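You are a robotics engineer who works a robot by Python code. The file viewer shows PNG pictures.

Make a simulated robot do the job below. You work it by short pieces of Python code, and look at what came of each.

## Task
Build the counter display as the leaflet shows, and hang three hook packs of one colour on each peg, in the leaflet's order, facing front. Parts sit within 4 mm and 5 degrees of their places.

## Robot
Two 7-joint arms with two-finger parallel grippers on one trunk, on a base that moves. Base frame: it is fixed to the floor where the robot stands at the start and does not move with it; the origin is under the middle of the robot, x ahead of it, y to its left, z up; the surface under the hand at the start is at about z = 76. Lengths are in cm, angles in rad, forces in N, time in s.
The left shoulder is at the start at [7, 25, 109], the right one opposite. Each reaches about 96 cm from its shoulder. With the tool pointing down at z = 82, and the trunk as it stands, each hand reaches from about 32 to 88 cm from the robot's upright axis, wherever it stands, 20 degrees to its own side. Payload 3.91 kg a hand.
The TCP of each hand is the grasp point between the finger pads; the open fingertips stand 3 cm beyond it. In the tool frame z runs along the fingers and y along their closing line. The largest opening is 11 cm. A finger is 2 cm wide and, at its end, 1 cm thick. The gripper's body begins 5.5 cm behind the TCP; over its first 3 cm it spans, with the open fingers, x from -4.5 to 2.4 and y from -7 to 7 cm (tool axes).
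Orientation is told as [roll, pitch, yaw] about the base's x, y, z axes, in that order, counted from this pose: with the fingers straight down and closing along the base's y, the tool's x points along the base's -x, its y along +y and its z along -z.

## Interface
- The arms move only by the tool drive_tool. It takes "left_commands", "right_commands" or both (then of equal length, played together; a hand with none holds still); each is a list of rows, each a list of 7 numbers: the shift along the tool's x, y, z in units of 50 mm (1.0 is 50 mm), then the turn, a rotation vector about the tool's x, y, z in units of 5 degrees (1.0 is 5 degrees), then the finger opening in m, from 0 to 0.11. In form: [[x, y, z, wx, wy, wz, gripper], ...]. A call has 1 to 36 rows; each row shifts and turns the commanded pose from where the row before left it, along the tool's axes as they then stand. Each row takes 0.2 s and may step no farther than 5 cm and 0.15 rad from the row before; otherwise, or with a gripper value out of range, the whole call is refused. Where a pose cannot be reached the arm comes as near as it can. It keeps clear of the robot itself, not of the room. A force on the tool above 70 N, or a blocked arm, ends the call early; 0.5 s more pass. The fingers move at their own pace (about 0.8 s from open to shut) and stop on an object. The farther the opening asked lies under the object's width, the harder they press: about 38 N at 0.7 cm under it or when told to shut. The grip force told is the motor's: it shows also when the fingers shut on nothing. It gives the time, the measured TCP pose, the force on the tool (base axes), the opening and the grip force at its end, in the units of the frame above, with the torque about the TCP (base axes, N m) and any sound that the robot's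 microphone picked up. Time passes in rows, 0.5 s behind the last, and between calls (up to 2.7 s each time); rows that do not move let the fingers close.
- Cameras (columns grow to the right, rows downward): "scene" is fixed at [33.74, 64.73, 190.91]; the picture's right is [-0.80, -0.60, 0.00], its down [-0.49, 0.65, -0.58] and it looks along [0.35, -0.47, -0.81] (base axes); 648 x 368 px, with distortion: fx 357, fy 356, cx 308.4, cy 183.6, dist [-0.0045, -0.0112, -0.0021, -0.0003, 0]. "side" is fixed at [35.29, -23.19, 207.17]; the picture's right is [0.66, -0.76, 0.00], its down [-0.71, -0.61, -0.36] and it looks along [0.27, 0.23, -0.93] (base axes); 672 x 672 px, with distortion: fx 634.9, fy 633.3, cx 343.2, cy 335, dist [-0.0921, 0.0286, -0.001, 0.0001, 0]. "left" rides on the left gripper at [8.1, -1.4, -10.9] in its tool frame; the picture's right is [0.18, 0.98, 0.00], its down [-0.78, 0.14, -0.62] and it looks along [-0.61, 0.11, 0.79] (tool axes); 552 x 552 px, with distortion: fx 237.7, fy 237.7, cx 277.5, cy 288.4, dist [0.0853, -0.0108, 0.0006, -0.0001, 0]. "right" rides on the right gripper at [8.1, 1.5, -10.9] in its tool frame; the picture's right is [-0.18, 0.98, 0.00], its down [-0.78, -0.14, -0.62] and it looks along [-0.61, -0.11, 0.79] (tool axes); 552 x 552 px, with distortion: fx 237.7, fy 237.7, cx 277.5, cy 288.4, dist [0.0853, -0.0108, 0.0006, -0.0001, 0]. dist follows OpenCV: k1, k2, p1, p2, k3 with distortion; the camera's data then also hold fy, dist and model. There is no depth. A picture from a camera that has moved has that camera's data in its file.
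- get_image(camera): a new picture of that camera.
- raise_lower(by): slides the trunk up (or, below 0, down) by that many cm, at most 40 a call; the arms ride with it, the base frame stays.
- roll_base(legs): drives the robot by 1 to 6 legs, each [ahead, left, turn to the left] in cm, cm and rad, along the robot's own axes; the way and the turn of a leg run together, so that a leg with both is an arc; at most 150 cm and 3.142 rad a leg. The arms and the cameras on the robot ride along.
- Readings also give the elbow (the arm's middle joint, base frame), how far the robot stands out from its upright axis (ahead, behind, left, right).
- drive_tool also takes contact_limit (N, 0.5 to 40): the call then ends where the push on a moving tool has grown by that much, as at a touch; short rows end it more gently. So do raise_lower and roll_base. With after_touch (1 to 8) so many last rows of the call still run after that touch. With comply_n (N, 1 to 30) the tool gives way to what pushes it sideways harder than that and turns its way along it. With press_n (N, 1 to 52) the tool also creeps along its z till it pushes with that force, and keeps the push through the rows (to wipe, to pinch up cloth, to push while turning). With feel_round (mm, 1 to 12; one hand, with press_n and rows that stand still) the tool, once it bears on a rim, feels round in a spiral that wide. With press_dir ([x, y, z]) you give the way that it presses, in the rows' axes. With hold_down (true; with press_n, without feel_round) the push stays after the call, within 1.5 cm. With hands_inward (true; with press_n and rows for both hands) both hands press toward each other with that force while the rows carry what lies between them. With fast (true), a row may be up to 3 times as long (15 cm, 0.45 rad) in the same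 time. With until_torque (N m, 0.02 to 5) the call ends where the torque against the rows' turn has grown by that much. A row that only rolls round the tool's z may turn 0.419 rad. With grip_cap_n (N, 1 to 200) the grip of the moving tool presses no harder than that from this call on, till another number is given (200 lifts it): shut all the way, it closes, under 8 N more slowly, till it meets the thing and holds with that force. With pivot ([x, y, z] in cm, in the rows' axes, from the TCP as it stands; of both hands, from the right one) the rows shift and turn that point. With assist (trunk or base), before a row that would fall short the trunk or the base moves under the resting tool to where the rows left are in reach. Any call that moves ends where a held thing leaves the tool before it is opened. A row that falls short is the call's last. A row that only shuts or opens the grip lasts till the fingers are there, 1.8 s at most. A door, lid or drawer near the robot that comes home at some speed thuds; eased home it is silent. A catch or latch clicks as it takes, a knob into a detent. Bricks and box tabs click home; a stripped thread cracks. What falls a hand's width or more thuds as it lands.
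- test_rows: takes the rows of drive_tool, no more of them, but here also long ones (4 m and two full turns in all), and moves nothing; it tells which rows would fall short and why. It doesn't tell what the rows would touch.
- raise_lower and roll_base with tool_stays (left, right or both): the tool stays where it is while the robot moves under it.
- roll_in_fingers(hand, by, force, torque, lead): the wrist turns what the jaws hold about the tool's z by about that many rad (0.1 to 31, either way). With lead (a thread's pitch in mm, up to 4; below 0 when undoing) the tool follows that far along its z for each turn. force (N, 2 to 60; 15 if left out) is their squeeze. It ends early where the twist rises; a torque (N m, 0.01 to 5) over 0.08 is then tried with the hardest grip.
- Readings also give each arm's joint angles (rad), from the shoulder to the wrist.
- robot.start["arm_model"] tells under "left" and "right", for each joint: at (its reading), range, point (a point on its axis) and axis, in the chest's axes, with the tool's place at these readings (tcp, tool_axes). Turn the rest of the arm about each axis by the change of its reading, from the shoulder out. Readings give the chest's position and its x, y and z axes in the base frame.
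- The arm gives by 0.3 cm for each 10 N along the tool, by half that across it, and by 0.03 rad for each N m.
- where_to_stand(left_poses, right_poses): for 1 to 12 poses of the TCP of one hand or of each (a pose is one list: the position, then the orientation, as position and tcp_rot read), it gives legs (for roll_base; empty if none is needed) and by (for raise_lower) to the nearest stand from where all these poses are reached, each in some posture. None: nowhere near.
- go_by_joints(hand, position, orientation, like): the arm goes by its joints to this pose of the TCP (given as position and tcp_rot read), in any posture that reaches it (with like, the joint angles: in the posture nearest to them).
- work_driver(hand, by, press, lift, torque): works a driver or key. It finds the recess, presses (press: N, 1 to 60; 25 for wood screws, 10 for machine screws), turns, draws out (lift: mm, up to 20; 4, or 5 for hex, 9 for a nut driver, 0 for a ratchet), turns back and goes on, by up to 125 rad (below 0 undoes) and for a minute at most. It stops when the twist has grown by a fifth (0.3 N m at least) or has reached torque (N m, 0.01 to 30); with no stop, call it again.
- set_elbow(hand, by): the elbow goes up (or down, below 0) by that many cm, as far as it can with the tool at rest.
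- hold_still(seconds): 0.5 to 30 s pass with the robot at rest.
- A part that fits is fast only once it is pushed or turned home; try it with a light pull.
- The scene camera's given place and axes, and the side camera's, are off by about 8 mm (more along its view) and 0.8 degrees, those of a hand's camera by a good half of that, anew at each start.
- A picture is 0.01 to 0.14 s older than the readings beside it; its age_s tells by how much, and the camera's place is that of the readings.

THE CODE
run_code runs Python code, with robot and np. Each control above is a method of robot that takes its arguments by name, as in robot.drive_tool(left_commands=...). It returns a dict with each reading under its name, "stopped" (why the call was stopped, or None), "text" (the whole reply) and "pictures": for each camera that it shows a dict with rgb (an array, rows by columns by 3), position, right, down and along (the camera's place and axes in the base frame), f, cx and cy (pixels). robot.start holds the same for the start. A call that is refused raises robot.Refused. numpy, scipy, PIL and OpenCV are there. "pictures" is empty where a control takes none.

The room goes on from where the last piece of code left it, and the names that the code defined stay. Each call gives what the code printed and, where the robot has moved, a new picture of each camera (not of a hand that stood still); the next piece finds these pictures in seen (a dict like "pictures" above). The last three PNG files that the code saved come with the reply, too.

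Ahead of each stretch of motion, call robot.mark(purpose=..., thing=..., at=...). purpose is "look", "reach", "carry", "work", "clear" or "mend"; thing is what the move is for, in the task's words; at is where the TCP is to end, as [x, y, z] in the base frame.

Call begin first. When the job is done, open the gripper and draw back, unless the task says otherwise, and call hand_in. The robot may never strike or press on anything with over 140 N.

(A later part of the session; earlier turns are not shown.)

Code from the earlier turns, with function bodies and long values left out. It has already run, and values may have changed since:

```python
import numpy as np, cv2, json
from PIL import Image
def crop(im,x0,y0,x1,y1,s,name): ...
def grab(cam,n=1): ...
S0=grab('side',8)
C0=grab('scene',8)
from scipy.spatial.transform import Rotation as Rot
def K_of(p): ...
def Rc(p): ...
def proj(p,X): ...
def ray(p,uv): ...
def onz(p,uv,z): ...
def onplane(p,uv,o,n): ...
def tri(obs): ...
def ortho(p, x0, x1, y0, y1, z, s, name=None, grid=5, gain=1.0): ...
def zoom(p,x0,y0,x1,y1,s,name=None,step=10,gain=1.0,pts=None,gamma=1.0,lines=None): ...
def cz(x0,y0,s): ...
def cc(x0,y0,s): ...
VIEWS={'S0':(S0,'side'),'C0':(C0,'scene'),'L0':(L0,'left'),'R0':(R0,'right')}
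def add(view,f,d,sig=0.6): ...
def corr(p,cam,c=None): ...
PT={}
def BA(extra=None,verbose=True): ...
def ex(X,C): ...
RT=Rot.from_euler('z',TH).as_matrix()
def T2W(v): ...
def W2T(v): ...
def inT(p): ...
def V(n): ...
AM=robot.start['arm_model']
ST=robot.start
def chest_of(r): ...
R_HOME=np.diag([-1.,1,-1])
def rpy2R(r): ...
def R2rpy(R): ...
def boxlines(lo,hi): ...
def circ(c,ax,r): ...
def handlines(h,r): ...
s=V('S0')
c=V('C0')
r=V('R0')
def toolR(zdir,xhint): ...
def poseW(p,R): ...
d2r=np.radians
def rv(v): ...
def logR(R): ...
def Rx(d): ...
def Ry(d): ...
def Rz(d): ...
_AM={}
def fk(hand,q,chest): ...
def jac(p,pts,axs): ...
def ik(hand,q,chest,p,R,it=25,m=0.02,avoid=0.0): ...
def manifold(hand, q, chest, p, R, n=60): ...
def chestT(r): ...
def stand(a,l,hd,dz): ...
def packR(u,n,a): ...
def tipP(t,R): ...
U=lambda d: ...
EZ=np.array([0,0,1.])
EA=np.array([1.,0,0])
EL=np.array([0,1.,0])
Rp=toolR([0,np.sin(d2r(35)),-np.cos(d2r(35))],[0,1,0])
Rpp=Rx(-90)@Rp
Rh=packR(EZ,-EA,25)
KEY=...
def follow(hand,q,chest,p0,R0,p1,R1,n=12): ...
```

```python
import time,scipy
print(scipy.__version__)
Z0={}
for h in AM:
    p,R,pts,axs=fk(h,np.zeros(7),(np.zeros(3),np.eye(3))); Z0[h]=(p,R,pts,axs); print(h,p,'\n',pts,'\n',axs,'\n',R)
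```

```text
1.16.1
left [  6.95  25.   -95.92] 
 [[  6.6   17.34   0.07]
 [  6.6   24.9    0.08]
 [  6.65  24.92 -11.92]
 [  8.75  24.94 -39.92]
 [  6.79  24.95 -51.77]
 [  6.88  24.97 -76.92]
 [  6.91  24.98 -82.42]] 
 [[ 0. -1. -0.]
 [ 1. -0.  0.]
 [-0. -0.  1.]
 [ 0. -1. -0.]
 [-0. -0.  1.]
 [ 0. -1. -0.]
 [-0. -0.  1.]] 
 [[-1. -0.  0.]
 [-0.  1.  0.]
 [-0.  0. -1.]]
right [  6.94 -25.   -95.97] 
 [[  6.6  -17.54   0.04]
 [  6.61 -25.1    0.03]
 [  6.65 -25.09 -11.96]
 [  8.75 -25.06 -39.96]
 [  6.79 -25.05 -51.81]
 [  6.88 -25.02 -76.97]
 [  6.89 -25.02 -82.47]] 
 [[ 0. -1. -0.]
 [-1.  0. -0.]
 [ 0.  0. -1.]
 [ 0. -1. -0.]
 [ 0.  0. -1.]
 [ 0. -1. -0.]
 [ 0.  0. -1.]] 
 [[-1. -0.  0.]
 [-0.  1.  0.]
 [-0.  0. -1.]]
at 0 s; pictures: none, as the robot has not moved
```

```python
import warnings; warnings.filterwarnings('ignore')
RG=_AM['left'][7]
PSI=np.linspace(0,2*np.pi,72,endpoint=False)
def wrap(a): return (a+np.pi)%(2*np.pi)-np.pi
def allik(hand,chest,p,R):
    s=1 if hand=='left' else -1; c,Rch=chest
    sh=np.array([6.6,25.*s,0]); Rl=Rch.T@R; w=Rch.T@(np.array(p,float)-19*R[:,2]-c)-sh; d=np.linalg.norm(w)
    L1=np.hypot(2,40); L2=np.hypot(2,37); cs=(d*d-L1*L1-L2*L2)/(2*L1*L2)
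    if abs(cs)>1: return np.zeros((0,7)),np.zeros((0,3)),None
    q4=np.arccos(cs)+np.arctan2(2,40)+np.arctan2(2,37)
    R4=rv([0,-q4,0]); v=np.array([2,0,-40.])+R4@np.array([-2,0,-37.])
    ax=np.cross(v,w); R0=rv(ax/np.linalg.norm(ax)*np.arccos(np.clip(v@w/d/d,-1,1)))
    Rs=Rot.from_rotvec(PSI[:,None]*w/d).as_matrix()@R0
    b=np.arcsin(-Rs[:,1,2]); a=np.arctan2(Rs[:,0,2],Rs[:,2,2]); g=np.arctan2(Rs[:,1,0],Rs[:,1,1])
    Rw=np.transpose(Rs@R4,(0,2,1))@(Rl@R_HOME.T)
    b2=np.arccos(np.clip(Rw[:,2,2],-1,1)); a2=np.arctan2(Rw[:,1,2],Rw[:,0,2]); g2=np.arctan2(Rw[:,2,1],-Rw[:,2,0])
    el=(Rs@np.array([2,0,-40.])+sh)@Rch.T+c; Q=[];E=[]
    for (A,B,G) in ((a,b,g),(a+np.pi,np.pi-b,g+np.pi)):
        for (A2,B2,G2) in ((a2,b2,g2),(a2+np.pi,-b2,g2+np.pi)):
            Q.append(wrap(np.stack([-A,s*B,s*G,np.full_like(A,q4),s*A2,-B2,s*G2],1))); E.append(el)
    Q=np.vstack(Q); E=np.vstack(E); ok=((Q>RG[:,0])&(Q<RG[:,1])).all(1)
    return Q[ok],E[ok],Rch@sh+c
def jmargin(Q): return np.minimum(Q-RG[:,0],RG[:,1]-Q).min(-1)
BOX={'table':([34,-57,70],[100,75,76]),'back':([100,-80,0],[120,90,250]),'right':([-60,-80,0],[120,-56.3,250]),'left':([-60,74,0],[120,90,250]),
 'shelf':([79.6,-54.6,107.4],[100,5.6,109.4]),'leg':([97.8,2.8,76],[100,5.2,108]),
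 'leaf1':([80.6,-40.3,109],[100,2.3,114]),'leaf2':([83.3,-40.3,114],[100,2.3,120]),'leaf3':([86.7,-40.3,120],[100,2.3,128]),'leaf4':([91,-40.3,128],[100,2.3,136]),
 'box1':([38.5,-29.6,76],[43,-.7,89.3]),'box2':([43,-29.6,76],[46,-.7,88.4]),'box3':([46,-29.6,76],[49,-.7,87]),'box4':([49,-29.6,76],[52,-.7,85.5]),'box5':([52,-29.6,76],[56,-.7,84.1]),
 'div':([56,22,76],[72.5,43,81.5]),'baubles':([56,43,76],[73,74,82]),'tray':([36.5,42,76],[53,72,82]),'lid':([79.5,-40.5,76],[96,-11,78.5])}
def bdist(P,lo,hi):
    q=np.maximum(np.array(lo)-P,P-np.array(hi)); return np.linalg.norm(np.maximum(q,0),axis=-1)+np.minimum(q.max(-1),0)
def armclear(sh,E,wr,boxes=None,who=False):
    E=np.atleast_2d(E); t=np.linspace(0,1,9)[None,:,None]
    P=np.concatenate([sh+(E[:,None]-sh)*t,E[:,None]+(wr-E[:,None])*t],1)
    r=np.concatenate([np.linspace(6.5,6.5,9),np.linspace(6.5,4.2,9)])
    B=boxes or BOX; D=np.array([(bdist(P,*b)-r).min(1) for b in B.values()])
    if who: return D.min(0),[list(B)[i] for i in D.argmin(0)]
    return D.min(0)
def score(hand,ch,p,R,detail=False):
    Q,E,sh=allik(hand,ch,p,R)
    if len(Q)==0: return (-1,None,None) if detail else -1
    m=np.minimum(jmargin(Q),armclear(sh,E,np.array(p)-19*R[:,2])/5); i=m.argmax()
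    return (m[i],Q[i],E[i]) if detail else m[i]
Q,E,sh=allik('left',chestT(ST),W2T(ST['left_position']),RT.T@R_HOME); print(Q[np.abs(Q-ST['left_joint angles']).sum(1).argmin()],ST['left_joint angles'])
Q,E,sh=allik('right',chestT(ST),W2T(ST['right_position']),RT.T@R_HOME); print(Q[np.abs(Q-ST['right_joint angles']).sum(1).argmin()] if len(Q) else None,ST['right_joint angles'])
K={n:(np.array(p,float),R) for n,p,R in KEY}
K['hangR0']=(tipP([58,-35.7,89],Rh),Rh); K['hangL']=(tipP([58,-11.7,89],Rh),Rh)
t0=time.time()
def search(hand,keys,As,Ls,Hs,Zs,top=8):
    res=[]
    for a in As:
     for l in Ls:
      for hd in Hs:
       for dz in Zs:
        ch=stand(a,l,hd,dz); m=9; ms=[]
        for k in keys:
            ms.append(score(hand,ch,*K[k])); m=min(m,ms[-1])
            if m<0: break
        if m>=0: res.append((round(m,2),a,l,hd,dz,np.round(ms,2).tolist()))
    res.sort(reverse=True)
    for r in res[:top]: print(r)
    return res
r1=search('left',['hangR0','hangL','hangR','A','D2','B','C'],[0,5,10,15,20],[-20,-15,-10,-5,0,5],[-45,-35,-25,-15,-5],[0,8,16,24]); print(time.time()-t0)
r2=search('left',['hangR0','hangL','hangR','B','C'],[-10,-5,0,5,10],[-20,-15,-10,-5,0,5],[-45,-35,-25,-15,-5],[0,8,16,24])
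r3=search('right',['hangR0','hangL','hangR'],[-10,0,5,10,15],[0,5,10,15,20],[-25,-15,-5,5],[0,8,16,24])
```

```text
[ 1.38  1.   -0.99  2.06  1.67 -1.98  1.05] [1.346, 0.99, -0.946, 2.07, 1.67, -2.011, 1.063]
[ 1.68  0.43 -1.12  2.02  1.9  -1.97  1.68] [1.644, 0.415, -1.068, 2.035, 1.888, -2.007, 1.707]
(np.float64(0.36), 5, 5, -45, 24, [0.36, 0.56, 0.47, 0.62, 0.75, 0.46, 0.66])
(np.float64(0.32), 15, -15, -25, 24, [0.32, 0.33, 0.39, 0.45, 0.82, 0.4, 0.6])
(np.float64(0.32), 10, -10, -35, 24, [0.32, 0.36, 0.4, 0.36, 0.75, 0.68, 0.63])
(np.float64(0.32), 5, 0, -45, 24, [0.32, 0.48, 0.5, 0.44, 0.7, 0.63, 0.66])
(np.float64(0.31), 0, 5, -45, 16, [0.31, 0.42, 0.46, 0.51, 0.67, 0.51, 0.61])
(np.float64(0.3), 10, 5, -45, 24, [0.3, 0.51, 0.41, 0.93, 1.03, 0.33, 0.55])
(np.float64(0.3), 10, -5, -25, 24, [0.3, 0.52, 0.39, 0.44, 0.66, 0.63, 0.68])
(np.float64(0.3), 10, -10, -45, 24, [0.34, 0.3, 0.34, 0.41, 0.83, 0.7, 0.58])
6.468416213989258
(np.float64(0.62), -10, -20, -25, 24, [0.66, 0.62, 0.75, 0.83, 0.8])
(np.float64(0.6), -10, -10, -35, 24, [0.6, 0.62, 0.71, 0.99, 0.88])
(np.float64(0.6), -10, -15, -25, 24, [0.6, 0.67, 0.64, 0.82, 0.82])
(np.float64(0.57), -10, -15, -35, 24, [0.63, 0.57, 0.75, 0.99, 0.89])
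(np.float64(0.56), -5, -20, -15, 24, [0.56, 0.62, 0.57, 0.81, 0.76])
(np.float64(0.56), -10, 0, -45, 24, [0.56, 0.67, 0.69, 0.99, 0.98])
(np.float64(0.56), -10, -20, -15, 16, [0.56, 0.56, 0.6, 0.65, 0.66])
(np.float64(0.55), -5, -15, -25, 24, [0.55, 0.57, 0.65, 0.92, 0.87])
(np.float64(0.89), -10, 20, -5, 24, [1.2, 0.9, 0.89])
(np.float64(0.89), -10, 15, -5, 24, [1.1, 0.89, 1.01])
(np.float64(0.87), 0, 20, -25, 24, [1.17, 0.87, 0.94])
(np.float64(0.87), -10, 20, -15, 16, [1.03, 0.87, 0.9])
(np.float64(0.86), 0, 15, -25, 24, [1.07, 0.86, 0.93])
(np.float64(0.86), -10, 15, -15, 16, [0.94, 0.86, 0.97])
(np.float64(0.83), -10, 10, -15, 24, [0.91, 0.83, 0.9])
(np.float64(0.81), -10, 10, -5, 24, [0.81, 0.89, 1.1])
at 0 s; pictures: none, as the robot has not moved
```

```python
def leanR(ang,xdir):
    # fingers down, hand's top leaning by ang toward the camera side xdir
    return packR(xdir,EZ,ang)
Rg=leanR(20,EL); Rhd=leanR(20,-EA); Rhd2=leanR(20,-EL)
K.update(pegA=(tipP([56.5,-38,81],Rg),Rg),pegB=(tipP([56.5,-51,81],Rg),Rg),pegL=(tipP([70.5,-11.7,103],Rg),Rg),pegR=(tipP([70.5,-35.7,103],Rg),Rg),
 hdr=(tipP([72,-50.1,86.5],Rhd),Rhd),hdr2=(tipP([70.5,-25.6,109],Rhd2),Rhd2))
Rb=leanR(0,-EA); Rb2=leanR(0,EL); Rb3=leanR(0,-EL)
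K.update(bar=(tipP([61,2.8,78.5],Rb),Rb),barP=(tipP([70.5,-23.6,100],Rb2),Rb2),barP3=(tipP([70.5,-23.6,100],Rb3),Rb3))
def prt(res,n=8):
    for r in res[:n]: print(float(r[0]),r[1:5],r[5])
print('right pegs+header'); rr=search('right',['hdr','pegB','pegA','pegL','pegR','hdr2'],[0,5,10,15,20],[-10,-5,0,5,10,15],[-45,-35,-25,-15,-5,5],[0,8,16,24,32],0); prt(rr)
print('left posts'); rl=search('left',['sockR','post2','post1','sockL','D','D2','bar','barP'],[0,5,10,15,20],[-10,-5,0,5,10,15],[-45,-35,-25,-15,-5,5],[0,8,16,24,32],0); prt(rl)
print('left packs'); rp=search('left',['hangR0','hangL','hangR','A','D2','B','C'],[0,5,10,15,20],[-10,-5,0,5,10,15],[-45,-35,-25,-15,-5,5],[0,8,16,24,32],0); prt(rp)
D=[{r[1:5]:r[0] for r in x} for x in (rr,rl,rp)]
print('all',sorted([(float(min(d[k] for d in D)),k,[float(d[k]) for d in D]) for k in D[0] if all(k in d for d in D)],reverse=True)[:8])
print('assembly',sorted([(float(min(d[k] for d in D[:2])),k,[float(d[k]) for d in D[:2]]) for k in D[0] if all(k in d for d in D[:2])],reverse=True)[:8])
```

```text
right pegs+header
0.4 (20, 15, 5, 32) [0.4, 0.76, 0.77, 0.5, 0.57, 0.52]
0.4 (20, 15, 5, 24) [0.4, 0.62, 0.57, 0.45, 0.46, 0.62]
0.4 (20, 15, 5, 16) [0.4, 0.59, 0.42, 0.42, 0.54, 0.62]
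0.4 (20, 15, -5, 32) [0.4, 0.87, 0.76, 0.52, 0.6, 0.52]
0.4 (20, 15, -5, 24) [0.4, 0.71, 0.58, 0.5, 0.51, 0.41]
0.4 (20, 15, -5, 16) [0.4, 0.52, 0.44, 0.45, 0.41, 0.44]
0.4 (20, 15, -15, 32) [0.4, 0.87, 0.77, 0.55, 0.6, 0.64]
0.4 (20, 15, -15, 24) [0.4, 0.68, 0.6, 0.51, 0.57, 0.6]
left posts
0.54 (20, 15, -45, 32) [0.64, 0.54, 0.71, 0.8, 0.82, 1.16, 0.72, 0.73]
0.54 (20, 10, -45, 32) [0.73, 0.54, 0.72, 0.75, 0.85, 1.16, 0.64, 0.75]
0.54 (20, 5, -35, 32) [0.67, 0.54, 0.72, 0.79, 0.86, 1.11, 0.66, 0.73]
0.54 (20, 5, -45, 32) [0.83, 0.54, 0.77, 0.72, 0.88, 1.16, 0.58, 0.62]
0.54 (20, 0, -25, 32) [0.57, 0.54, 0.7, 0.85, 0.83, 0.96, 0.69, 0.67]
0.54 (20, 0, -35, 32) [0.78, 0.54, 0.73, 0.76, 0.91, 1.08, 0.6, 0.73]
0.54 (20, 0, -45, 32) [0.91, 0.54, 0.82, 0.7, 0.9, 1.15, 0.54, 0.58]
0.54 (20, -5, -25, 32) [0.7, 0.54, 0.72, 0.83, 0.91, 0.93, 0.64, 0.72]
left packs
0.38 (10, 0, -45, 32) [0.38, 0.6, 0.49, 0.42, 0.67, 0.77, 0.77]
0.37 (20, -10, -45, 32) [0.37, 0.53, 0.47, 0.72, 1.01, 0.79, 0.66]
0.37 (15, -5, -45, 32) [0.37, 0.58, 0.46, 0.62, 0.88, 0.76, 0.7]
0.36 (5, 5, -45, 24) [0.36, 0.56, 0.47, 0.62, 0.75, 0.46, 0.66]
0.36 (0, 10, -45, 16) [0.36, 0.36, 0.5, 0.64, 0.7, 0.48, 0.63]
0.35 (20, -10, -35, 32) [0.35, 0.56, 0.44, 0.72, 0.97, 0.76, 0.67]
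0.34 (15, -5, -35, 32) [0.34, 0.63, 0.43, 0.58, 0.8, 0.75, 0.73]
0.34 (15, -10, -45, 32) [0.42, 0.52, 0.51, 0.34, 0.79, 0.85, 0.73]
all [(0.17, (20, -5, -25, 32), [0.17, 0.54, 0.21]), (0.17, (15, 0, -25, 24), [0.24, 0.54, 0.17]), (0.15, (10, 0, -25, 24), [0.15, 0.28, 0.21]), (0.13, (20, 5, -35, 24), [0.21, 0.46, 0.13]), (0.13, (20, -5, -25, 24), [0.13, 0.43, 0.19]), (0.13, (15, -5, -25, 24), [0.13, 0.53, 0.25]), (0.13, (10, 0, -25, 16), [0.13, 0.53, 0.16]), (0.13, (5, 5, -25, 8), [0.13, 0.47, 0.16])]
assembly [(0.38, (20, 15, -35, 24), [0.38, 0.47]), (0.38, (20, 15, -35, 16), [0.38, 0.46]), (0.37, (20, 15, -35, 32), [0.38, 0.37]), (0.37, (20, 5, -25, 32), [0.37, 0.43]), (0.36, (20, 10, -25, 24), [0.4, 0.36]), (0.35, (10, 10, -25, 16), [0.35, 0.36]), (0.34, (20, 15, -35, 8), [0.37, 0.34]), (0.34, (15, 10, -25, 16), [0.34, 0.4])]
at 0 s; pictures: none, as the robot has not moved
```

```python
from scipy.spatial.transform import Slerp
LAST=dict(ST); LOG=[]; CMD={}
def keep(r):
    for k,v in r.items():
        if k not in('pictures','text'): LAST[k]=v
    LOG.append({k:v for k,v in r.items() if k!='pictures'}); return r
def pose(h,r=None):
    r=r or LAST; return W2T(r[h+'_position']),RT.T@rpy2R(r[h+'_tcp_rot'])
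def gap(h): return LAST[h+'_finger_gap']
GRIP={'left':11.,'right':11.}
def W(p=None,R=None,g=None,v=20,w=0.62,t=0): return dict(p=None if p is None else np.array(p,float),R=R,g=g,v=v,w=w,t=t)
def traj(p0,R0,g0,wps,sm=0.5):
    dt=0.02; Ts=[0]; Ps=[p0]; Rs=[R0]; Gs=[g0]
    for w in wps:
        p=Ps[-1] if w['p'] is None else w['p']; R=Rs[-1] if w['R'] is None else w['R']; g=Gs[-1] if w['g'] is None else w['g']
        T=max(np.linalg.norm(p-Ps[-1])/w['v'],np.linalg.norm(logR(R@Rs[-1].T))/w['w'],w['t'],0.02)
        Ts.append(Ts[-1]+T); Ps.append(p); Rs.append(R); Gs.append(g)
    n=int(np.ceil((Ts[-1]+sm)/0.2-1e-6)); k=(n*0.2-sm)/Ts[-1]; Ts=np.array(Ts)*k; Ps=np.array(Ps); sl=Slerp(Ts,Rot.from_matrix(Rs)); out=[]
    off=np.linspace(0,sm,15); wt=np.hanning(17)[1:-1]; wt/=wt.sum()
    for i in range(1,n+1):
        t=np.clip(i*0.2-off,0,Ts[-1])
        out.append((np.array([wt@np.interp(t,Ts,Ps[:,j]) for j in range(3)]),sl(t).mean(wt).as_matrix(),float(np.interp(min(i*0.2,Ts[-1]),Ts,Gs))))
    return out
def torows(p0,R0,tr):
    rows=[]
    for p,R,g in tr:
        rows.append([float(x) for x in list(R0.T@(p-p0)/5)+list(logR(R0.T@R)/d2r(5))+[min(0.11,max(0,g/100))]]); p0,R0=p,R
    return rows
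def gridpts(lo,hi,n): return np.stack(np.meshgrid(*[np.linspace(a,b,k) for a,b,k in zip(lo,hi,n)]),-1).reshape(-1,3)
def handpts(h,g):
    s=-1 if h=='left' else 1; P={}
    P['fing']=np.vstack([gridpts([-1,g/2,.5],[1,g/2+1,3],(2,2,3))*[1,k,1] for k in(1,-1)]+[gridpts([-1.1,g/2,-5.5],[1.1,g/2+1.5,0.3],(2,2,4))*[1,k,1] for k in(1,-1)])
    P['body']=np.vstack([gridpts([-2.4,-4.9,-10.5],[2.4,4.9,-5.5],(3,6,3)),gridpts([-4.5,-2.8,-11],[-2,2.8,-6],(2,3,3)),gridpts([-3.3,-3.3,-16],[3.3,3.3,-10.5],(3,3,3))])
    P['cam']=np.array([8.8,s*1.5,-11.8])+gridpts([-1.8]*3,[1.8]*3,(3,3,3))
    return P
def check(h,tr,held=None,ch=None,q=None,boxes=None,skip=(),verbose=True):
    ch=ch or chestT(LAST); q=np.array(LAST[h+'_joint angles'] if q is None else q); B={k:v for k,v in (boxes or BOX).items() if k not in skip}; worst={}; jm=9; E=0; el=[]
    for i,(p,R,g) in enumerate(tr):
        q,e,pts=ik(h,q,ch,p,R,avoid=0.15); E=max(E,e); jm=min(jm,jmargin(q)); el.append(pts[3])
        d,wh=armclear(pts[1],pts[3],pts[5],B,True); cand=[('arm',wh[0],d[0])]
        HP=handpts(h,g)
        if held is not None: HP['held']=held
        for nm,P in HP.items():
            X=P@R.T+p
            for b in B: cand.append((nm,b,bdist(X,*B[b]).min()))
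        for nm,b,d in cand:
            if d<worst.get((nm,b),(99,))[0]: worst[(nm,b)]=(d,i)
    if verbose: print(h,'rows',len(tr),'ikerr %.2f jm %.2f'%(E,jm),'q',q,'elbow',np.round(el[-1]),'| near:',['%s/%s %.1f@%d'%(k+v) for k,v in sorted(worst.items(),key=lambda x:x[1]) if v[0]<3.0][:7])
    return q
def start_of(h): return CMD[h] if h in CMD else pose(h)
def plan(h,wps,sm=0.5,start=None):
    p0,R0=start or start_of(h); return traj(p0,R0,GRIP[h],wps,sm)
def show(h):
    p,R=pose(h); print(h,'p',p,'z',R[:,2],'x',R[:,0],'gap %.2f gf %.1f'%(gap(h),LAST[h+'_grip_force']),'F',W2T(LAST[h+'_contact_force']),'Tq',W2T(LAST[h+'_torque']),'\n   q',np.array(LAST[h+'_joint angles']),'elbow',W2T(LAST[h+'_elbow']),'chest z',LAST['chest position'][2],
      ('| off cmd %s %s deg'%(p-CMD[h][0],np.degrees(logR(R@CMD[h][1].T))) if h in CMD else ''))
TRACK=[]
def run(left=None,right=None,**kw):
    trs={h:list(t) for h,t in (('left',left),('right',right)) if t is not None}; n=max(len(t) for t in trs.values())
    for t in trs.values(): t+=[t[-1]]*(n-len(t))
    rows={h:torows(*start_of(h),t) for h,t in trs.items()}; before=dict(LAST)
    for i in range(0,n,36):
        r=keep(robot.drive_tool(**{h+'_commands':rows[h][i:i+36] for h in rows},**kw))
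        if r['stopped']: break
    for h,t in trs.items():
        GRIP[h]=t[-1][2]
        if r['stopped'] or 'press_n' in kw or 'comply_n' in kw: CMD.pop(h,None)
        else: CMD[h]=(t[-1][0],t[-1][1]); TRACK.append((h,before,t,dict(LAST)))
        show(h)
    known=('t:','left_','right_','trunk travel','robot x','stands out','chest ')
    print('t',r['t'],'stopped:',r['stopped'],[x for x in r['text'].split('\n') if x and not x.startswith(known)])
    return r
def mark(purpose,thing,at): robot.mark(purpose=purpose,thing=thing,at=[round(float(x),1) for x in T2W(at)])
def snap(cam,name,n=3):
    VIEWS[name]=(grab(cam,n),cam); STATE[name]=dict(LAST); return V(name)
STATE={k:dict(ST) for k in VIEWS}
# the first stand
ch1=stand(16,10,-22,20)
Rpark=leanR(25,-EA); ppark=np.array([55,-41,101.])
Q,E,sh=allik('right',ch1,ppark,Rpark); cl=armclear(sh,E,ppark-19*Rpark[:,2])
for q,e,c in zip(Q,E,cl): print(q,np.round(e),'%.1f %.2f'%(c,jmargin(q)))
for k in ['hdr','pegB','pegA','pegL','pegR','hdr2']: print(k,score('right',ch1,*K[k],True))
for k in ['post1','sockR','post2','sockL','bar','barP']: print(k,score('left',ch1,*K[k],True))
```

```text
[ 0.33  0.18  0.18  2.04  0.38 -1.99 -0.37] [ 24. -28.  93.] 7.3 0.02
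[ 2.08 -0.35  2.53  2.04 -1.2  -0.87 -2.15] [ 49. -17. 146.] 11.1 0.03
[ 2.1   1.   -2.56  2.04  1.24 -0.62  0.75] [ 19. -54. 139.] -4.2 0.01
[ 2.01  1.06 -2.44  2.04  1.23 -0.69  0.71] [ 18. -55. 137.] -4.9 0.13
[ 1.91  1.11 -2.29  2.04  1.22 -0.76  0.67] [ 17. -55. 134.] -5.4 0.27
[ 1.77  1.16 -2.12  2.04  1.2  -0.84  0.64] [ 16. -56. 132.] -5.7 0.45
[ 1.6   1.19 -1.92  2.04  1.19 -0.91  0.6 ] [ 15. -56. 129.] -5.9 0.48
[ 1.41  1.2  -1.69  2.04  1.17 -0.98  0.56] [ 14. -56. 126.] -5.8 0.48
[ 1.22  1.2  -1.45  2.04  1.14 -1.05  0.53] [ 13. -55. 124.] -5.5 0.48
[ 1.03  1.19 -1.23  2.04  1.12 -1.12  0.49] [ 13. -55. 121.] -5.1 0.48
[ 0.86  1.16 -1.02  2.04  1.09 -1.19  0.45] [ 12. -54. 118.] -4.4 0.48
[ 0.72  1.11 -0.85  2.04  1.07 -1.26  0.41] [ 12. -53. 116.] -3.6 0.48
[ 0.62  1.06 -0.7   2.04  1.04 -1.32  0.37] [ 12. -52. 113.] -2.6 0.48
[ 0.53  1.01 -0.58  2.04  1.   -1.39  0.33] [ 12. -51. 111.] -1.4 0.48
[ 0.47  0.94 -0.48  2.04  0.97 -1.45  0.29] [ 12. -50. 108.] -0.1 0.48
[ 0.42  0.88 -0.39  2.04  0.93 -1.51  0.24] [ 13. -48. 106.] 1.4 0.48
[ 0.38  0.81 -0.31  2.04  0.89 -1.57  0.2 ] [ 13. -47. 104.] 3.1 0.43
[ 0.35  0.74 -0.24  2.04  0.85 -1.63  0.15] [ 14. -45. 102.] 4.8 0.37
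[ 0.33  0.67 -0.18  2.04  0.8  -1.69  0.1 ] [ 15. -43. 100.] 6.7 0.32
[ 0.32  0.6  -0.12  2.04  0.75 -1.74  0.04] [ 16. -41.  98.] 8.7 0.26
[ 0.31  0.53 -0.07  2.04  0.7  -1.79 -0.02] [ 17. -39.  97.] 10.8 0.21
[ 0.31  0.46 -0.02  2.04  0.64 -1.84 -0.08] [ 18. -37.  96.] 11.1 0.17
[ 0.31  0.39  0.03  2.04  0.58 -1.89 -0.15] [ 19. -35.  94.] 11.1 0.12
[ 0.31  0.32  0.08  2.04  0.52 -1.93 -0.22] [ 21. -32.  94.] 10.2 0.08
[ 0.32  0.25  0.13  2.04  0.45 -1.96 -0.29] [ 22. -30.  93.] 8.7 0.05
[ 0.33  0.18  0.18  2.04 -2.76  1.99  2.78] [ 24. -28.  93.] 7.3 0.02
[ 2.08 -0.35  2.53  2.04  1.95  0.87  1.  ] [ 49. -17. 146.] 11.1 0.03
[ 2.1   1.   -2.56  2.04 -1.9   0.62 -2.39] [ 19. -54. 139.] -4.2 0.01
[ 2.01  1.06 -2.44  2.04 -1.91  0.69 -2.43] [ 18. -55. 137.] -4.9 0.13
[ 1.91  1.11 -2.29  2.04 -1.92  0.76 -2.47] [ 17. -55. 134.] -5.4 0.27
[ 1.77  1.16 -2.12  2.04 -1.94  0.84 -2.51] [ 16. -56. 132.] -5.7 0.45
[ 1.6   1.19 -1.92  2.04 -1.96  0.91 -2.54] [ 15. -56. 129.] -5.9 0.46
[ 1.41  1.2  -1.69  2.04 -1.98  0.98 -2.58] [ 14. -56. 126.] -5.8 0.42
[ 1.22  1.2  -1.45  2.04 -2.    1.05 -2.62] [ 13. -55. 124.] -5.5 0.39
[ 1.03  1.19 -1.23  2.04 -2.02  1.12 -2.65] [ 13. -55. 121.] -5.1 0.35
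[ 0.86  1.16 -1.02  2.04 -2.05  1.19 -2.69] [ 12. -54. 118.] -4.4 0.31
[ 0.72  1.11 -0.85  2.04 -2.08  1.26 -2.73] [ 12. -53. 116.] -3.6 0.27
[ 0.62  1.06 -0.7   2.04 -2.11  1.32 -2.77] [ 12. -52. 113.] -2.6 0.23
[ 0.53  1.01 -0.58  2.04 -2.14  1.39 -2.81] [ 12. -51. 111.] -1.4 0.19
[ 0.47  0.94 -0.48  2.04 -2.17  1.45 -2.85] [ 12. -50. 108.] -0.1 0.15
[ 0.42  0.88 -0.39  2.04 -2.21  1.51 -2.9 ] [ 13. -48. 106.] 1.4 0.10
[ 0.38  0.81 -0.31  2.04 -2.25  1.57 -2.94] [ 13. -47. 104.] 3.1 0.06
[ 0.35  0.74 -0.24  2.04 -2.3   1.63 -2.99] [ 14. -45. 102.] 4.8 0.01
[ 0.31  0.39  0.03  2.04 -2.56  1.89  2.99] [ 19. -35.  94.] 11.1 0.01
[ 0.31  0.32  0.08  2.04 -2.63  1.93  2.93] [ 21. -32.  94.] 10.2 0.08
[ 0.32  0.25  0.13  2.04 -2.69  1.96  2.85] [ 22. -30.  93.] 8.7 0.05
[-0.83  2.54  0.12  2.04  1.03 -0.19  1.25] [ 28. -46. 150.] 3.7 0.03
[-0.85  2.47  0.18  2.04  1.14 -0.26  1.09] [ 27. -48. 148.] 2.0 0.10
[-0.87  2.4   0.24  2.04  1.2  -0.33  0.98] [ 25. -49. 147.] 0.4 0.17
[-0.89  2.33  0.31  2.04  1.23 -0.4   0.91] [ 23. -51. 145.] -1.0 0.23
[-0.93  2.26  0.39  2.04  1.24 -0.47  0.85] [ 22. -52. 143.] -2.2 0.22
[-0.98  2.2   0.48  2.04  1.24 -0.55  0.8 ] [ 20. -53. 141.] -3.3 0.17
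[-1.04  2.14  0.58  2.04  1.24 -0.62  0.75] [ 19. -54. 139.] -4.2 0.11
[-1.13  2.08  0.7   2.04  1.23 -0.69  0.71] [ 18. -55. 137.] -4.9 0.02
[-0.83  2.54  0.12  2.04 -2.11  0.19 -1.9 ] [ 28. -46. 150.] 3.7 0.03
[-0.85  2.47  0.18  2.04 -2.    0.26 -2.06] [ 27. -48. 148.] 2.0 0.10
[-0.87  2.4   0.24  2.04 -1.94  0.33 -2.16] [ 25. -49. 147.] 0.4 0.17
[-0.89  2.33  0.31  2.04 -1.91  0.4  -2.23] [ 23. -51. 145.] -1.0 0.23
[-0.93  2.26  0.39  2.04 -1.9   0.47 -2.29] [ 22. -52. 143.] -2.2 0.22
[-0.98  2.2   0.48  2.04 -1.9   0.55 -2.34] [ 20. -53. 141.] -3.3 0.17
[-1.04  2.14  0.58  2.04 -1.9   0.62 -2.39] [ 19. -54. 139.] -4.2 0.11
[-1.13  2.08  0.7   2.04 -1.91  0.69 -2.43] [ 18. -55. 137.] -4.9 0.02
hdr (np.float64(0.39999999999999913), array([ 0.64,  0.2 ,  0.05,  1.2 ,  0.3 , -1.54, -0.49]), array([ 33.03, -32.36,  98.82]))
pegB (np.float64(0.4569827441949095), array([ 0.62,  0.77, -0.86,  1.52,  0.61, -1.55,  1.74]), array([ 19.87, -47.37, 105.65]))
pegA (np.float64(0.3815651452039348), array([ 0.78,  0.73, -1.21,  1.71,  0.68, -1.63,  2.11]), array([ 24.  , -47.36, 107.32]))
pegL (np.float64(0.4800154939301993), array([ 1.76,  0.08, -1.96,  1.5 , -1.54,  1.51, -0.57]), array([ 48.83, -31.62, 135.92]))
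pegR (np.float64(0.5532072055804091), array([ 1.75,  0.49, -1.98,  1.49, -1.68,  1.45, -0.95]), array([ 39.38, -45.04, 134.63]))
hdr2 (np.float64(0.6010131309309343), array([ 1.81,  0.57, -1.93,  1.45,  2.14, -1.23, -1.22]), array([ 36.77, -46.79, 136.63]))
post1 (np.float64(0.5276331486050956), array([ 1.23,  0.47, -1.97,  1.02,  1.26, -1.48, -0.46]), array([ 69.29,  33.15, 116.06]))
sockR (np.float64(0.29454404564780085), array([ 1.15, -0.11, -1.54,  0.88,  1.52, -0.44, -0.39]), array([ 62.68,  11.36, 113.05]))
post2 (np.float64(0.5375111844770506), array([ 1.07,  0.34, -1.57,  0.73,  0.78, -1.46, -0.5 ]), array([ 66.99,  28.82, 110.62]))
sockL (np.float64(0.7820122075910976), array([ 0.26,  0.38, -0.49,  1.73,  1.1 , -1.03, -0.79]), array([47.19, 39.51, 93.28]))
bar (np.float64(0.6651665356607821), array([ 1.  ,  0.57, -1.66,  1.85,  0.98, -1.34,  1.75]), array([ 65.91,  38.27, 110.03]))
barP (np.float64(0.3809572777056572), array([ 1.44, -0.02, -1.56,  1.13,  1.44, -1.53, -0.04]), array([ 67.15,  13.26, 123.79]))
at 0 s; pictures: none, as the robot has not moved
```

```python
def checkq(h,q0,q1,ch=None,g=11,held=None,n=20):
    ch=ch or chestT(LAST); worst={}; path=[]
    for i,t in enumerate(np.linspace(0,1,n)):
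        q=np.array(q0)*(1-t)+np.array(q1)*t; p,R,pts,_=fk(h,q,ch); path.append(p)
        d,wh=armclear(pts[1],pts[3],pts[5],BOX,True); cand=[('arm',wh[0],d[0])]; HP=handpts(h,g)
        if held is not None: HP['held']=held
        for nm,P in HP.items():
            for b in BOX: cand.append((nm,b,bdist(P@R.T+p,*BOX[b]).min()))
        for nm,b,d in cand:
            if d<worst.get((nm,b),(99,))[0]: worst[(nm,b)]=(d,i)
    print(['%s/%s %.1f@%d'%(k+v) for k,v in sorted(worst.items(),key=lambda x:x[1])][:5],np.round(path[::4]).tolist())
qpark=[0.32,0.6,-0.12,2.04,0.75,-1.74,0.04]
checkq('right',ST['right_joint angles'],qpark,ch1)
mark('reach','posts',[72,19,121.6])
r=keep(robot.raise_lower(by=20)); print(r['stopped'],r['chest position'])
snap('left','L1'); snap('right','R1')
r=keep(robot.roll_base(legs=[[12.67,13.63,-0.259]])); print(r['text'])
print(chestT(LAST)); show('left'); show('right')
snap('left','L2'); snap('right','R2');
```

```text
['arm/right 5.3@7', 'fing/right 8.3@19', 'body/right 10.4@19', 'fing/box3 13.9@19', 'fing/box4 14.1@19'] [[52.0, -11.0, 130.0], [56.0, -14.0, 126.0], [60.0, -18.0, 122.0], [61.0, -25.0, 115.0], [59.0, -34.0, 107.0]]
None [0.46, 0.25, 128.75]
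t: 5.1
left_position: [68.57, 27.89, 121.61]
left_tcp_rot: [-0.003, 0.002, -0.258]
left_contact_force: [-0.2, -0.5, 0.2]
left_torque: [-0.03, -0.02, 0.0]
left_finger_gap: 11.01
left_grip_force: 0.0
left_joint angles: [1.349, 0.988, -0.942, 2.068, 1.676, -2.014, 1.065]
left_elbow: [58.27, 59.76, 124.85]
right_position: [53.27, -4.81, 129.7]
right_tcp_rot: [-0.001, 0.002, -0.258]
right_contact_force: [0.5, -0.4, -0.1]
right_torque: [-0.02, -0.01, -0.01]
right_finger_gap: 11.01
right_grip_force: 0.0
right_joint angles: [1.646, 0.414, -1.065, 2.033, 1.894, -2.012, 1.71]
right_elbow: [46.79, -37.53, 132.61]
trunk travel left (down, up): [-72.3, 21.7]
robot x, y, heading: [14.58, 12.01, -0.258]
stands out: [53.9, 29.0, 66.0, 47.2]
chest position: [14.84, 11.85, 128.71]
chest axes: [[0.9669, -0.2552, -0.0037], [0.2552, 0.9669, -0.0009], [0.0038, -0.0001, 1.0]]
(array([ 16.2 ,   9.91, 128.71]), array([[ 0.93,  0.37,  0.  ],
       [-0.37,  0.93, -0.  ],
       [-0.  , -0.  ,  1.  ]]))
left p [ 71.51  19.14 121.61] z [-0. -0. -1.] x [-0.93  0.37  0.  ] gap 11.01 gf 0.0 F [-0.26 -0.47  0.2 ] Tq [-0.03 -0.02  0.  ] 
   q [ 1.35  0.99 -0.94  2.07  1.68 -2.01  1.06] elbow [ 65.26  52.04 124.85] chest z 128.71 
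right p [ 52.26 -11.4  129.7 ] z [-0. -0. -1.] x [-0.93  0.37  0.  ] gap 11.01 gf 0.0 F [ 0.45 -0.46 -0.1 ] Tq [-0.02 -0.01 -0.01] 
   q [ 1.65  0.41 -1.06  2.03  1.89 -2.01  1.71] elbow [ 41.75 -43.06 132.61] chest z 128.71
at 5 s; pictures: scene, right, left, side
```

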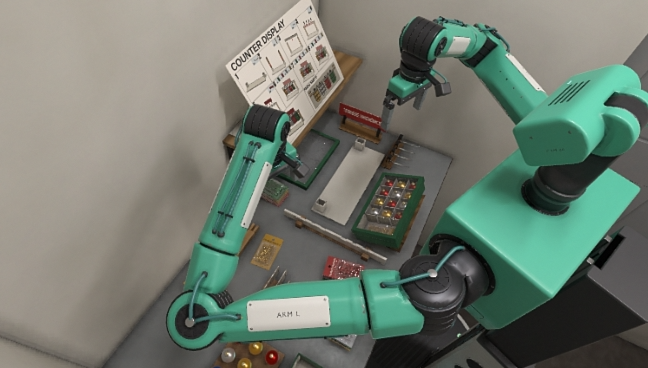

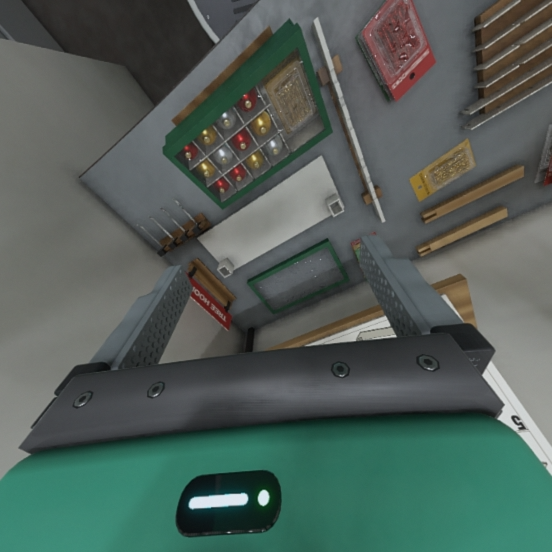

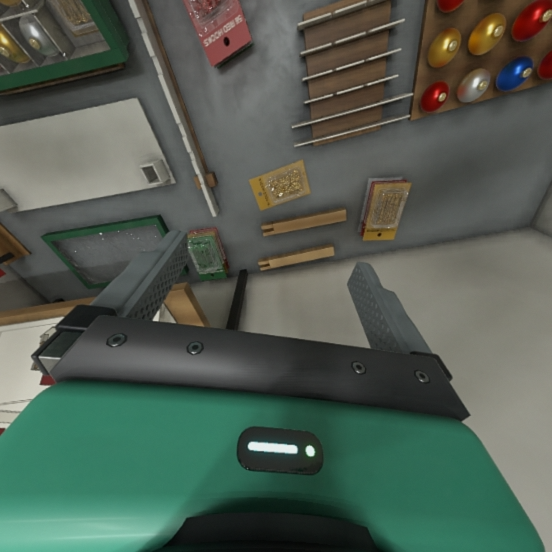

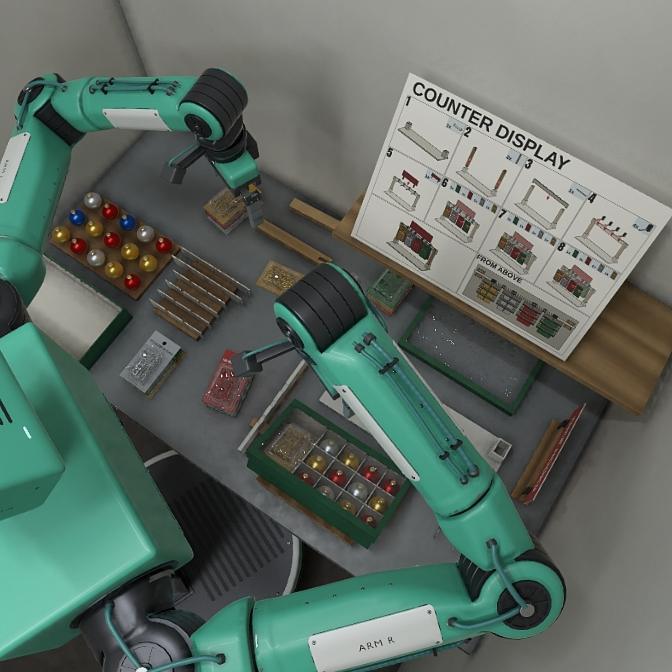

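```python
def gojoints(h,p,R,like):
    pw=poseW(p,R)
    r=keep(robot.go_by_joints(hand=h,position=[float(x) for x in pw[:3]],orientation=[float(x) for x in pw[3:]],like=[float(x) for x in like]))
    CMD[h]=(np.array(p,float),R); show(h); print('t',r['t'],r['stopped'],r['text'].split('\n')[0]); return r
BOX['stackD']=([84.3,-7,76],[97.5,1.2,83.2]); BOX['stackA']=([80.7,35,76],[94.5,44.4,83.2]); BOX['bar']=([41,.5,76],[80.7,5.5,80.7])
BOX['stackB']=([39.5,26,76],[52.2,33.8,83.2]); BOX['stackC']=([44.8,8.3,76],[58.7,18.2,83.2])
tip1=np.array([87.3,23.3,76.85]); pg1=tipP(tip1,Rp); pre1=pg1+[0,-0.8,6.0]
Rmid=Rot.from_rotvec(0.55*logR(Rp@pose('left')[1].T)).as_matrix()@pose('left')[1]
trL=plan('left',[W([80,23,101],Rmid,7),W(pre1,Rp,4.6)])
check('left',trL); print(robot.test_rows(left_commands=torows(*pose('left'),trL))['text'])
mark('reach','pegs',ppark)
gojoints('right',ppark,Rpark,qpark)
mark('reach','near post',pre1)
run(left=trL)
snap('left','L3'); snap('right','R3'); snap('side','S3',6); snap('scene','C3',6);
```

```text
left rows 14 ikerr 0.02 jm 0.02 q [ 1.17  0.6  -1.64  1.21  1.06 -1.72 -0.49] elbow [ 69.  38. 115.] | near: ['arm/shelf 2.2@10']
every row is in reach
right p [ 55.   -40.98 100.93] z [ 0.42 -0.   -0.91] x [-0.91 -0.   -0.42] gap 11.01 gf 0.0 F [ 0.58 -0.17 -0.3 ] Tq [ 0.04 -0.03 -0.01] 
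   q [ 0.36  0.77 -0.26  2.06  0.86 -1.62  0.18] elbow [ 13.78 -45.93 102.29] chest z 128.76 | off cmd [-0.    0.02 -0.07] [-0.16  0.02 -0.  ] deg
t 9.4 None t: 9.4
left p [87.25 20.91 85.4 ] z [-0.    0.57 -0.82] x [-0.    0.82  0.57] gap 4.61 gf 0.0 F [-0.21  0.73 -1.  ] Tq [-0.01 -0.01 -0.01] 
   q [ 1.22  0.61 -1.72  1.23  1.11 -1.69 -0.46] elbow [ 68.6   38.67 116.77] chest z 128.8 | off cmd [-0.05  0.13  0.09] [-0.11  0.14  0.1 ] deg
t 13.3 stopped: None ["left joints allow a turn about the tool's z of: [2.443, -3.84]"]
at 13 s; pictures: scene, right, left, side
```

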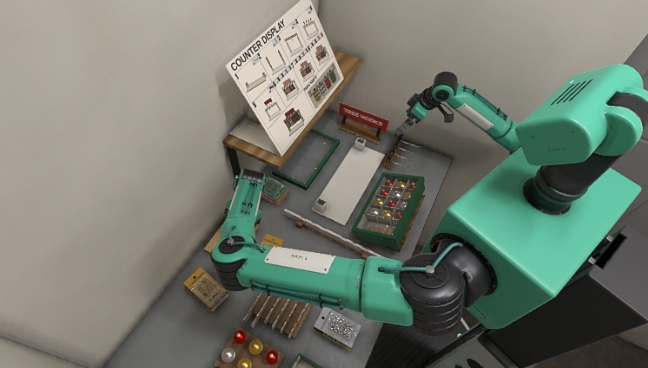

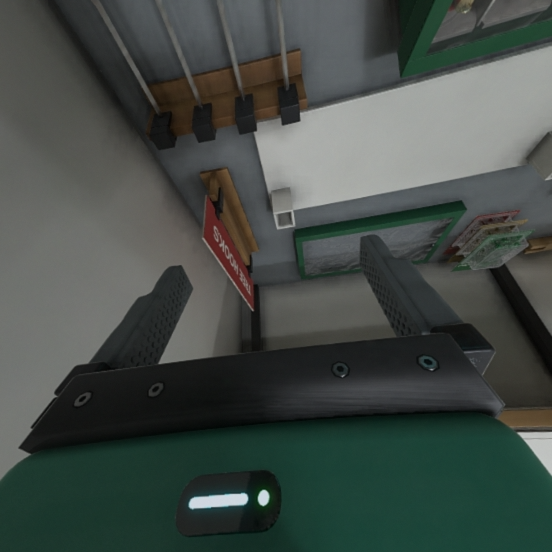

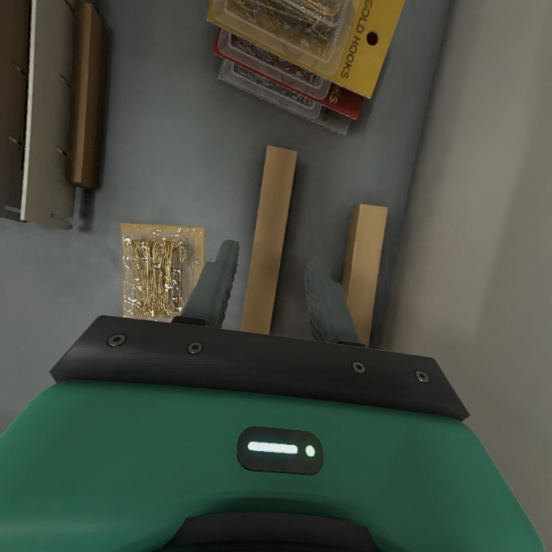

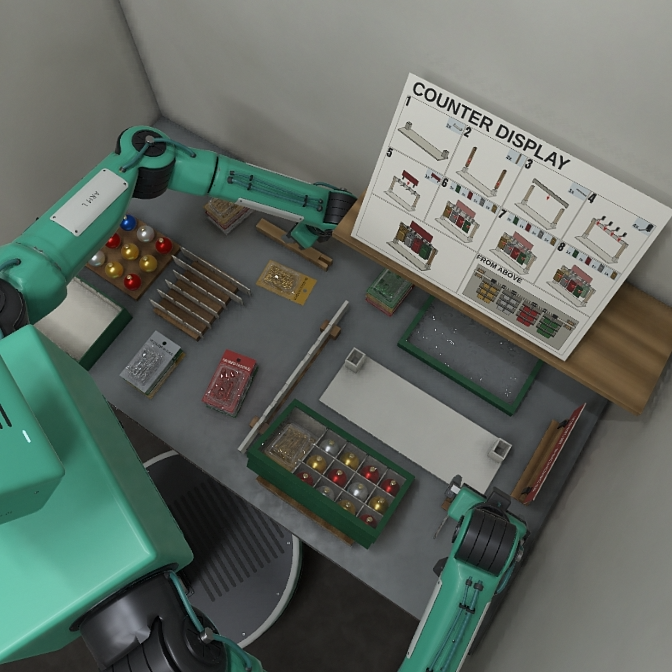

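```python
def toolview(n):
    p,cam=VIEWS[n]; q=inT(corr(p,cam)); pp,R=pose(cam,STATE[n]); q['position']=R.T@(q['position']-pp)
    for k in ['right','down','along']: q[k]=R.T@q[k]
    return q
def fingerlines(g):
    return [l*[1,k,1] for k in(1,-1) for l in boxlines([-1,g/2,-3],[1,g/2+1,3])]
def tile(ims,name,cols=None):
    cols=cols or len(ims); H=max(i.shape[0] for i in ims); Wd=max(i.shape[1] for i in ims); rows=-(-len(ims)//cols)
    o=np.zeros((rows*H,cols*Wd,3),np.uint8)
    for k,i in enumerate(ims): o[k//cols*H:k//cols*H+i.shape[0],k%cols*Wd:k%cols*Wd+i.shape[1]]=i
    Image.fromarray(o).save(name)
for n in ['L0','L2','L3','R0','R3']:
    t=toolview(n); print(n,t['position'],t['right'],t['along'])
t=toolview('L0'); t3=toolview('L3'); tr_=toolview('R0')
a=zoom(t,130,220,210,320,7,gain=1.7,pts=proj(t,[[1,-5.5,3],[-1,-5.5,3],[1,-6.5,3],[1,-5.5,0],[1,-5.5,-2]]))
b=zoom(toolview('L2'),335,250,415,350,7,gain=1.7,pts=proj(t,[[1,5.5,3],[-1,5.5,3],[1,6.5,3],[1,5.5,0],[1,5.5,-2]]))
c=zoom(t3,180,230,260,330,7,gain=2,pts=proj(t3,[[1,-2.3,3],[-1,-2.3,3],[1,-3.3,3],[1,-2.3,0],[1,-2.3,-2]]))
d=zoom(t3,285,245,365,345,7,gain=2,pts=proj(t3,[[1,2.3,3],[-1,2.3,3],[1,3.3,3],[1,2.3,0],[1,2.3,-2]]))
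tile([a,b,c,d],'a.png',2)
a=zoom(toolview('R3'),120,255,200,355,7,gain=2,pts=proj(tr_,[[1,-5.5,3],[-1,-5.5,3],[1,-6.5,3],[1,-5.5,0],[1,-5.5,-2]]))
b=zoom(toolview('R1'),350,225,430,325,7,gain=1.5,pts=proj(tr_,[[1,5.5,3],[-1,5.5,3],[1,6.5,3],[1,5.5,0],[1,5.5,-2]]))
tile([a,b],'b.png')
```

```text
L0 [  8.22  -1.53 -11.27] [0.18 0.98 0.  ] [-0.61  0.11  0.79]
L2 [  8.16  -1.35 -11.25] [0.18 0.98 0.  ] [-0.61  0.11  0.79]
L3 [  8.04  -1.61 -11.3 ] [0.18 0.98 0.  ] [-0.61  0.11  0.79]
R0 [  8.03   1.5  -10.46] [-0.18  0.98  0.  ] [-0.6  -0.11  0.79]
R3 [  8.     1.51 -10.52] [-0.18  0.98 -0.  ] [-0.61 -0.11  0.79]
at 13 s; pictures: a.png, b.png
```

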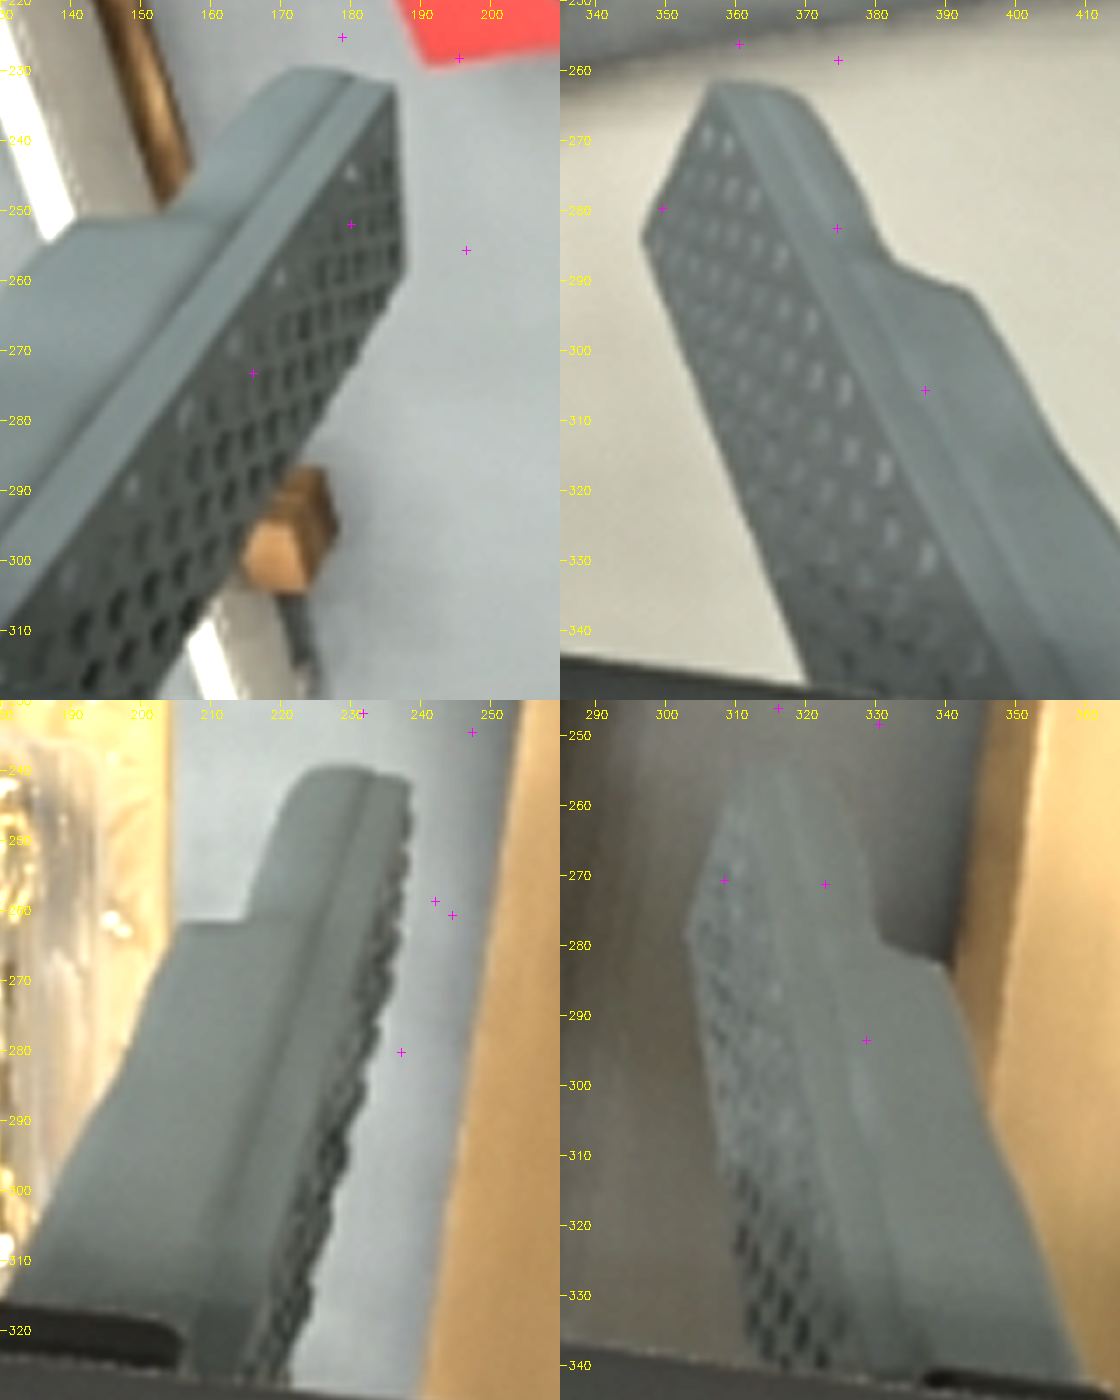

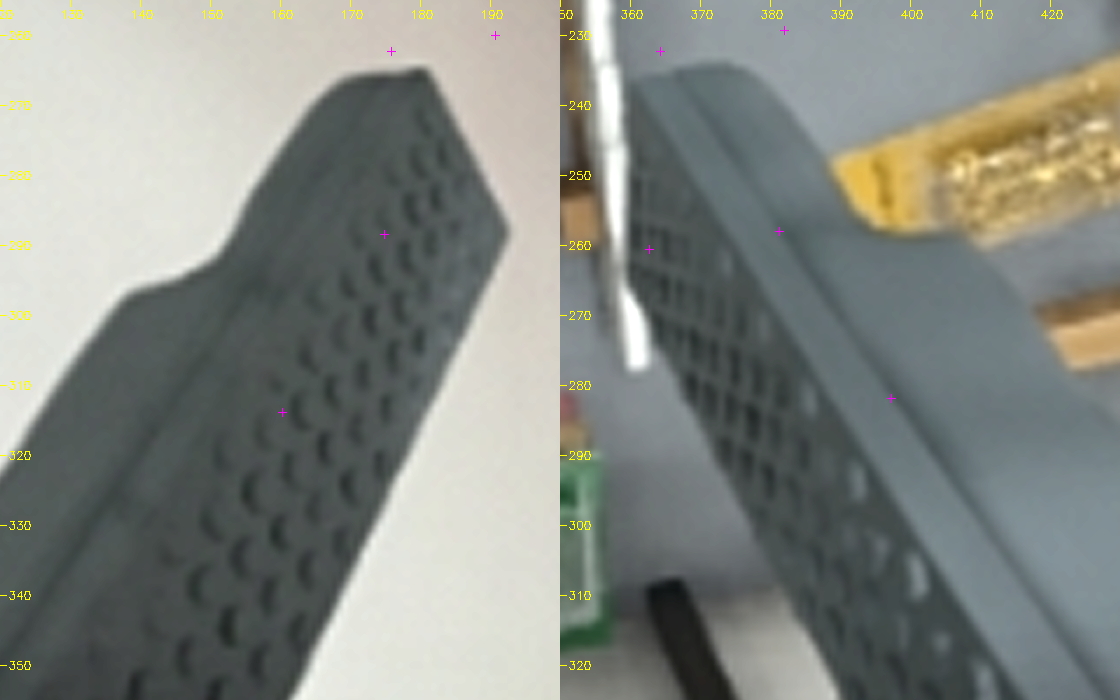

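```python
r=robot.get_image(camera='left'); print([k for k in r], r['text'][:300]); print(r['pictures']['left']['position'],VIEWS['L3'][0]['position'],LAST['left_position'])
def patches(items,name,half=9,s=9,cols=9,gain=None):
    ims=[]; cs=[]
    for v,k in items:
        p=V(v); X=W2T(PT[k]) if isinstance(k,str) else k; uv=np.round(proj(p,X)); cs.append((v,k,uv))
        c=zoom(p,uv[0]-half,uv[1]-half,uv[0]+half,uv[1]+half,s,step=0).astype(float)
        lo,hi=np.percentile(c,0.5),np.percentile(c,99.5); c=np.clip((c-lo*0.8)/(hi-lo*0.8+1)*245,0,255).astype(np.uint8)
        cv2.drawMarker(c,(half*s,half*s),(255,0,255),cv2.MARKER_CROSS,7,1); cv2.putText(c,'%d %s %s'%(len(ims),v,k if isinstance(k,str) else ''),(2,11),0,0.38,(0,255,255),1); c[-1]=0; c[:,-1]=0; ims.append(c)
    tile(ims,name,cols); return cs
items=[('L3',k) for k in ['p1_bn','p1_bf','p2_bn','p2_bf','e_br','e_bl','a_hr','a_h']]+[('L2',k) for k in ['e_bl','e_hl','e_hr','e_br','a_hr','a_hl','a_h','r_hl','r_hr','r_h','b_fl','p1_bn','p1_bf','p2_bf','lid_fl','sl_fl','sl_bl','sl_br','sl_fr']]+[('R3',k) for k in ['b_fr','sr_fl','sr_fr','sr_bl','sr_br','lid_fr','hd_n','hd_f','sl_fr']]+[('R2',k) for k in ['e_hl','e_hr','e_br','r_hl','r_hr','r_bl','b_fl','lid_fr','bar_nl']]+[('L1',k) for k in ['r_hl','r_hr','r_bl','r_br','s_hl','s_hr','s_bl','s_br','b_fl']]
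CS=patches(items,'a.png',half=9,s=9)
```

```text
['stopped', 'text', 'taken', 'pictures'] taken
[82.37 31.7  98.92] [82.37 31.7  98.92] [83.97, 31.61, 85.4]
at 13 s; pictures: a.png
```

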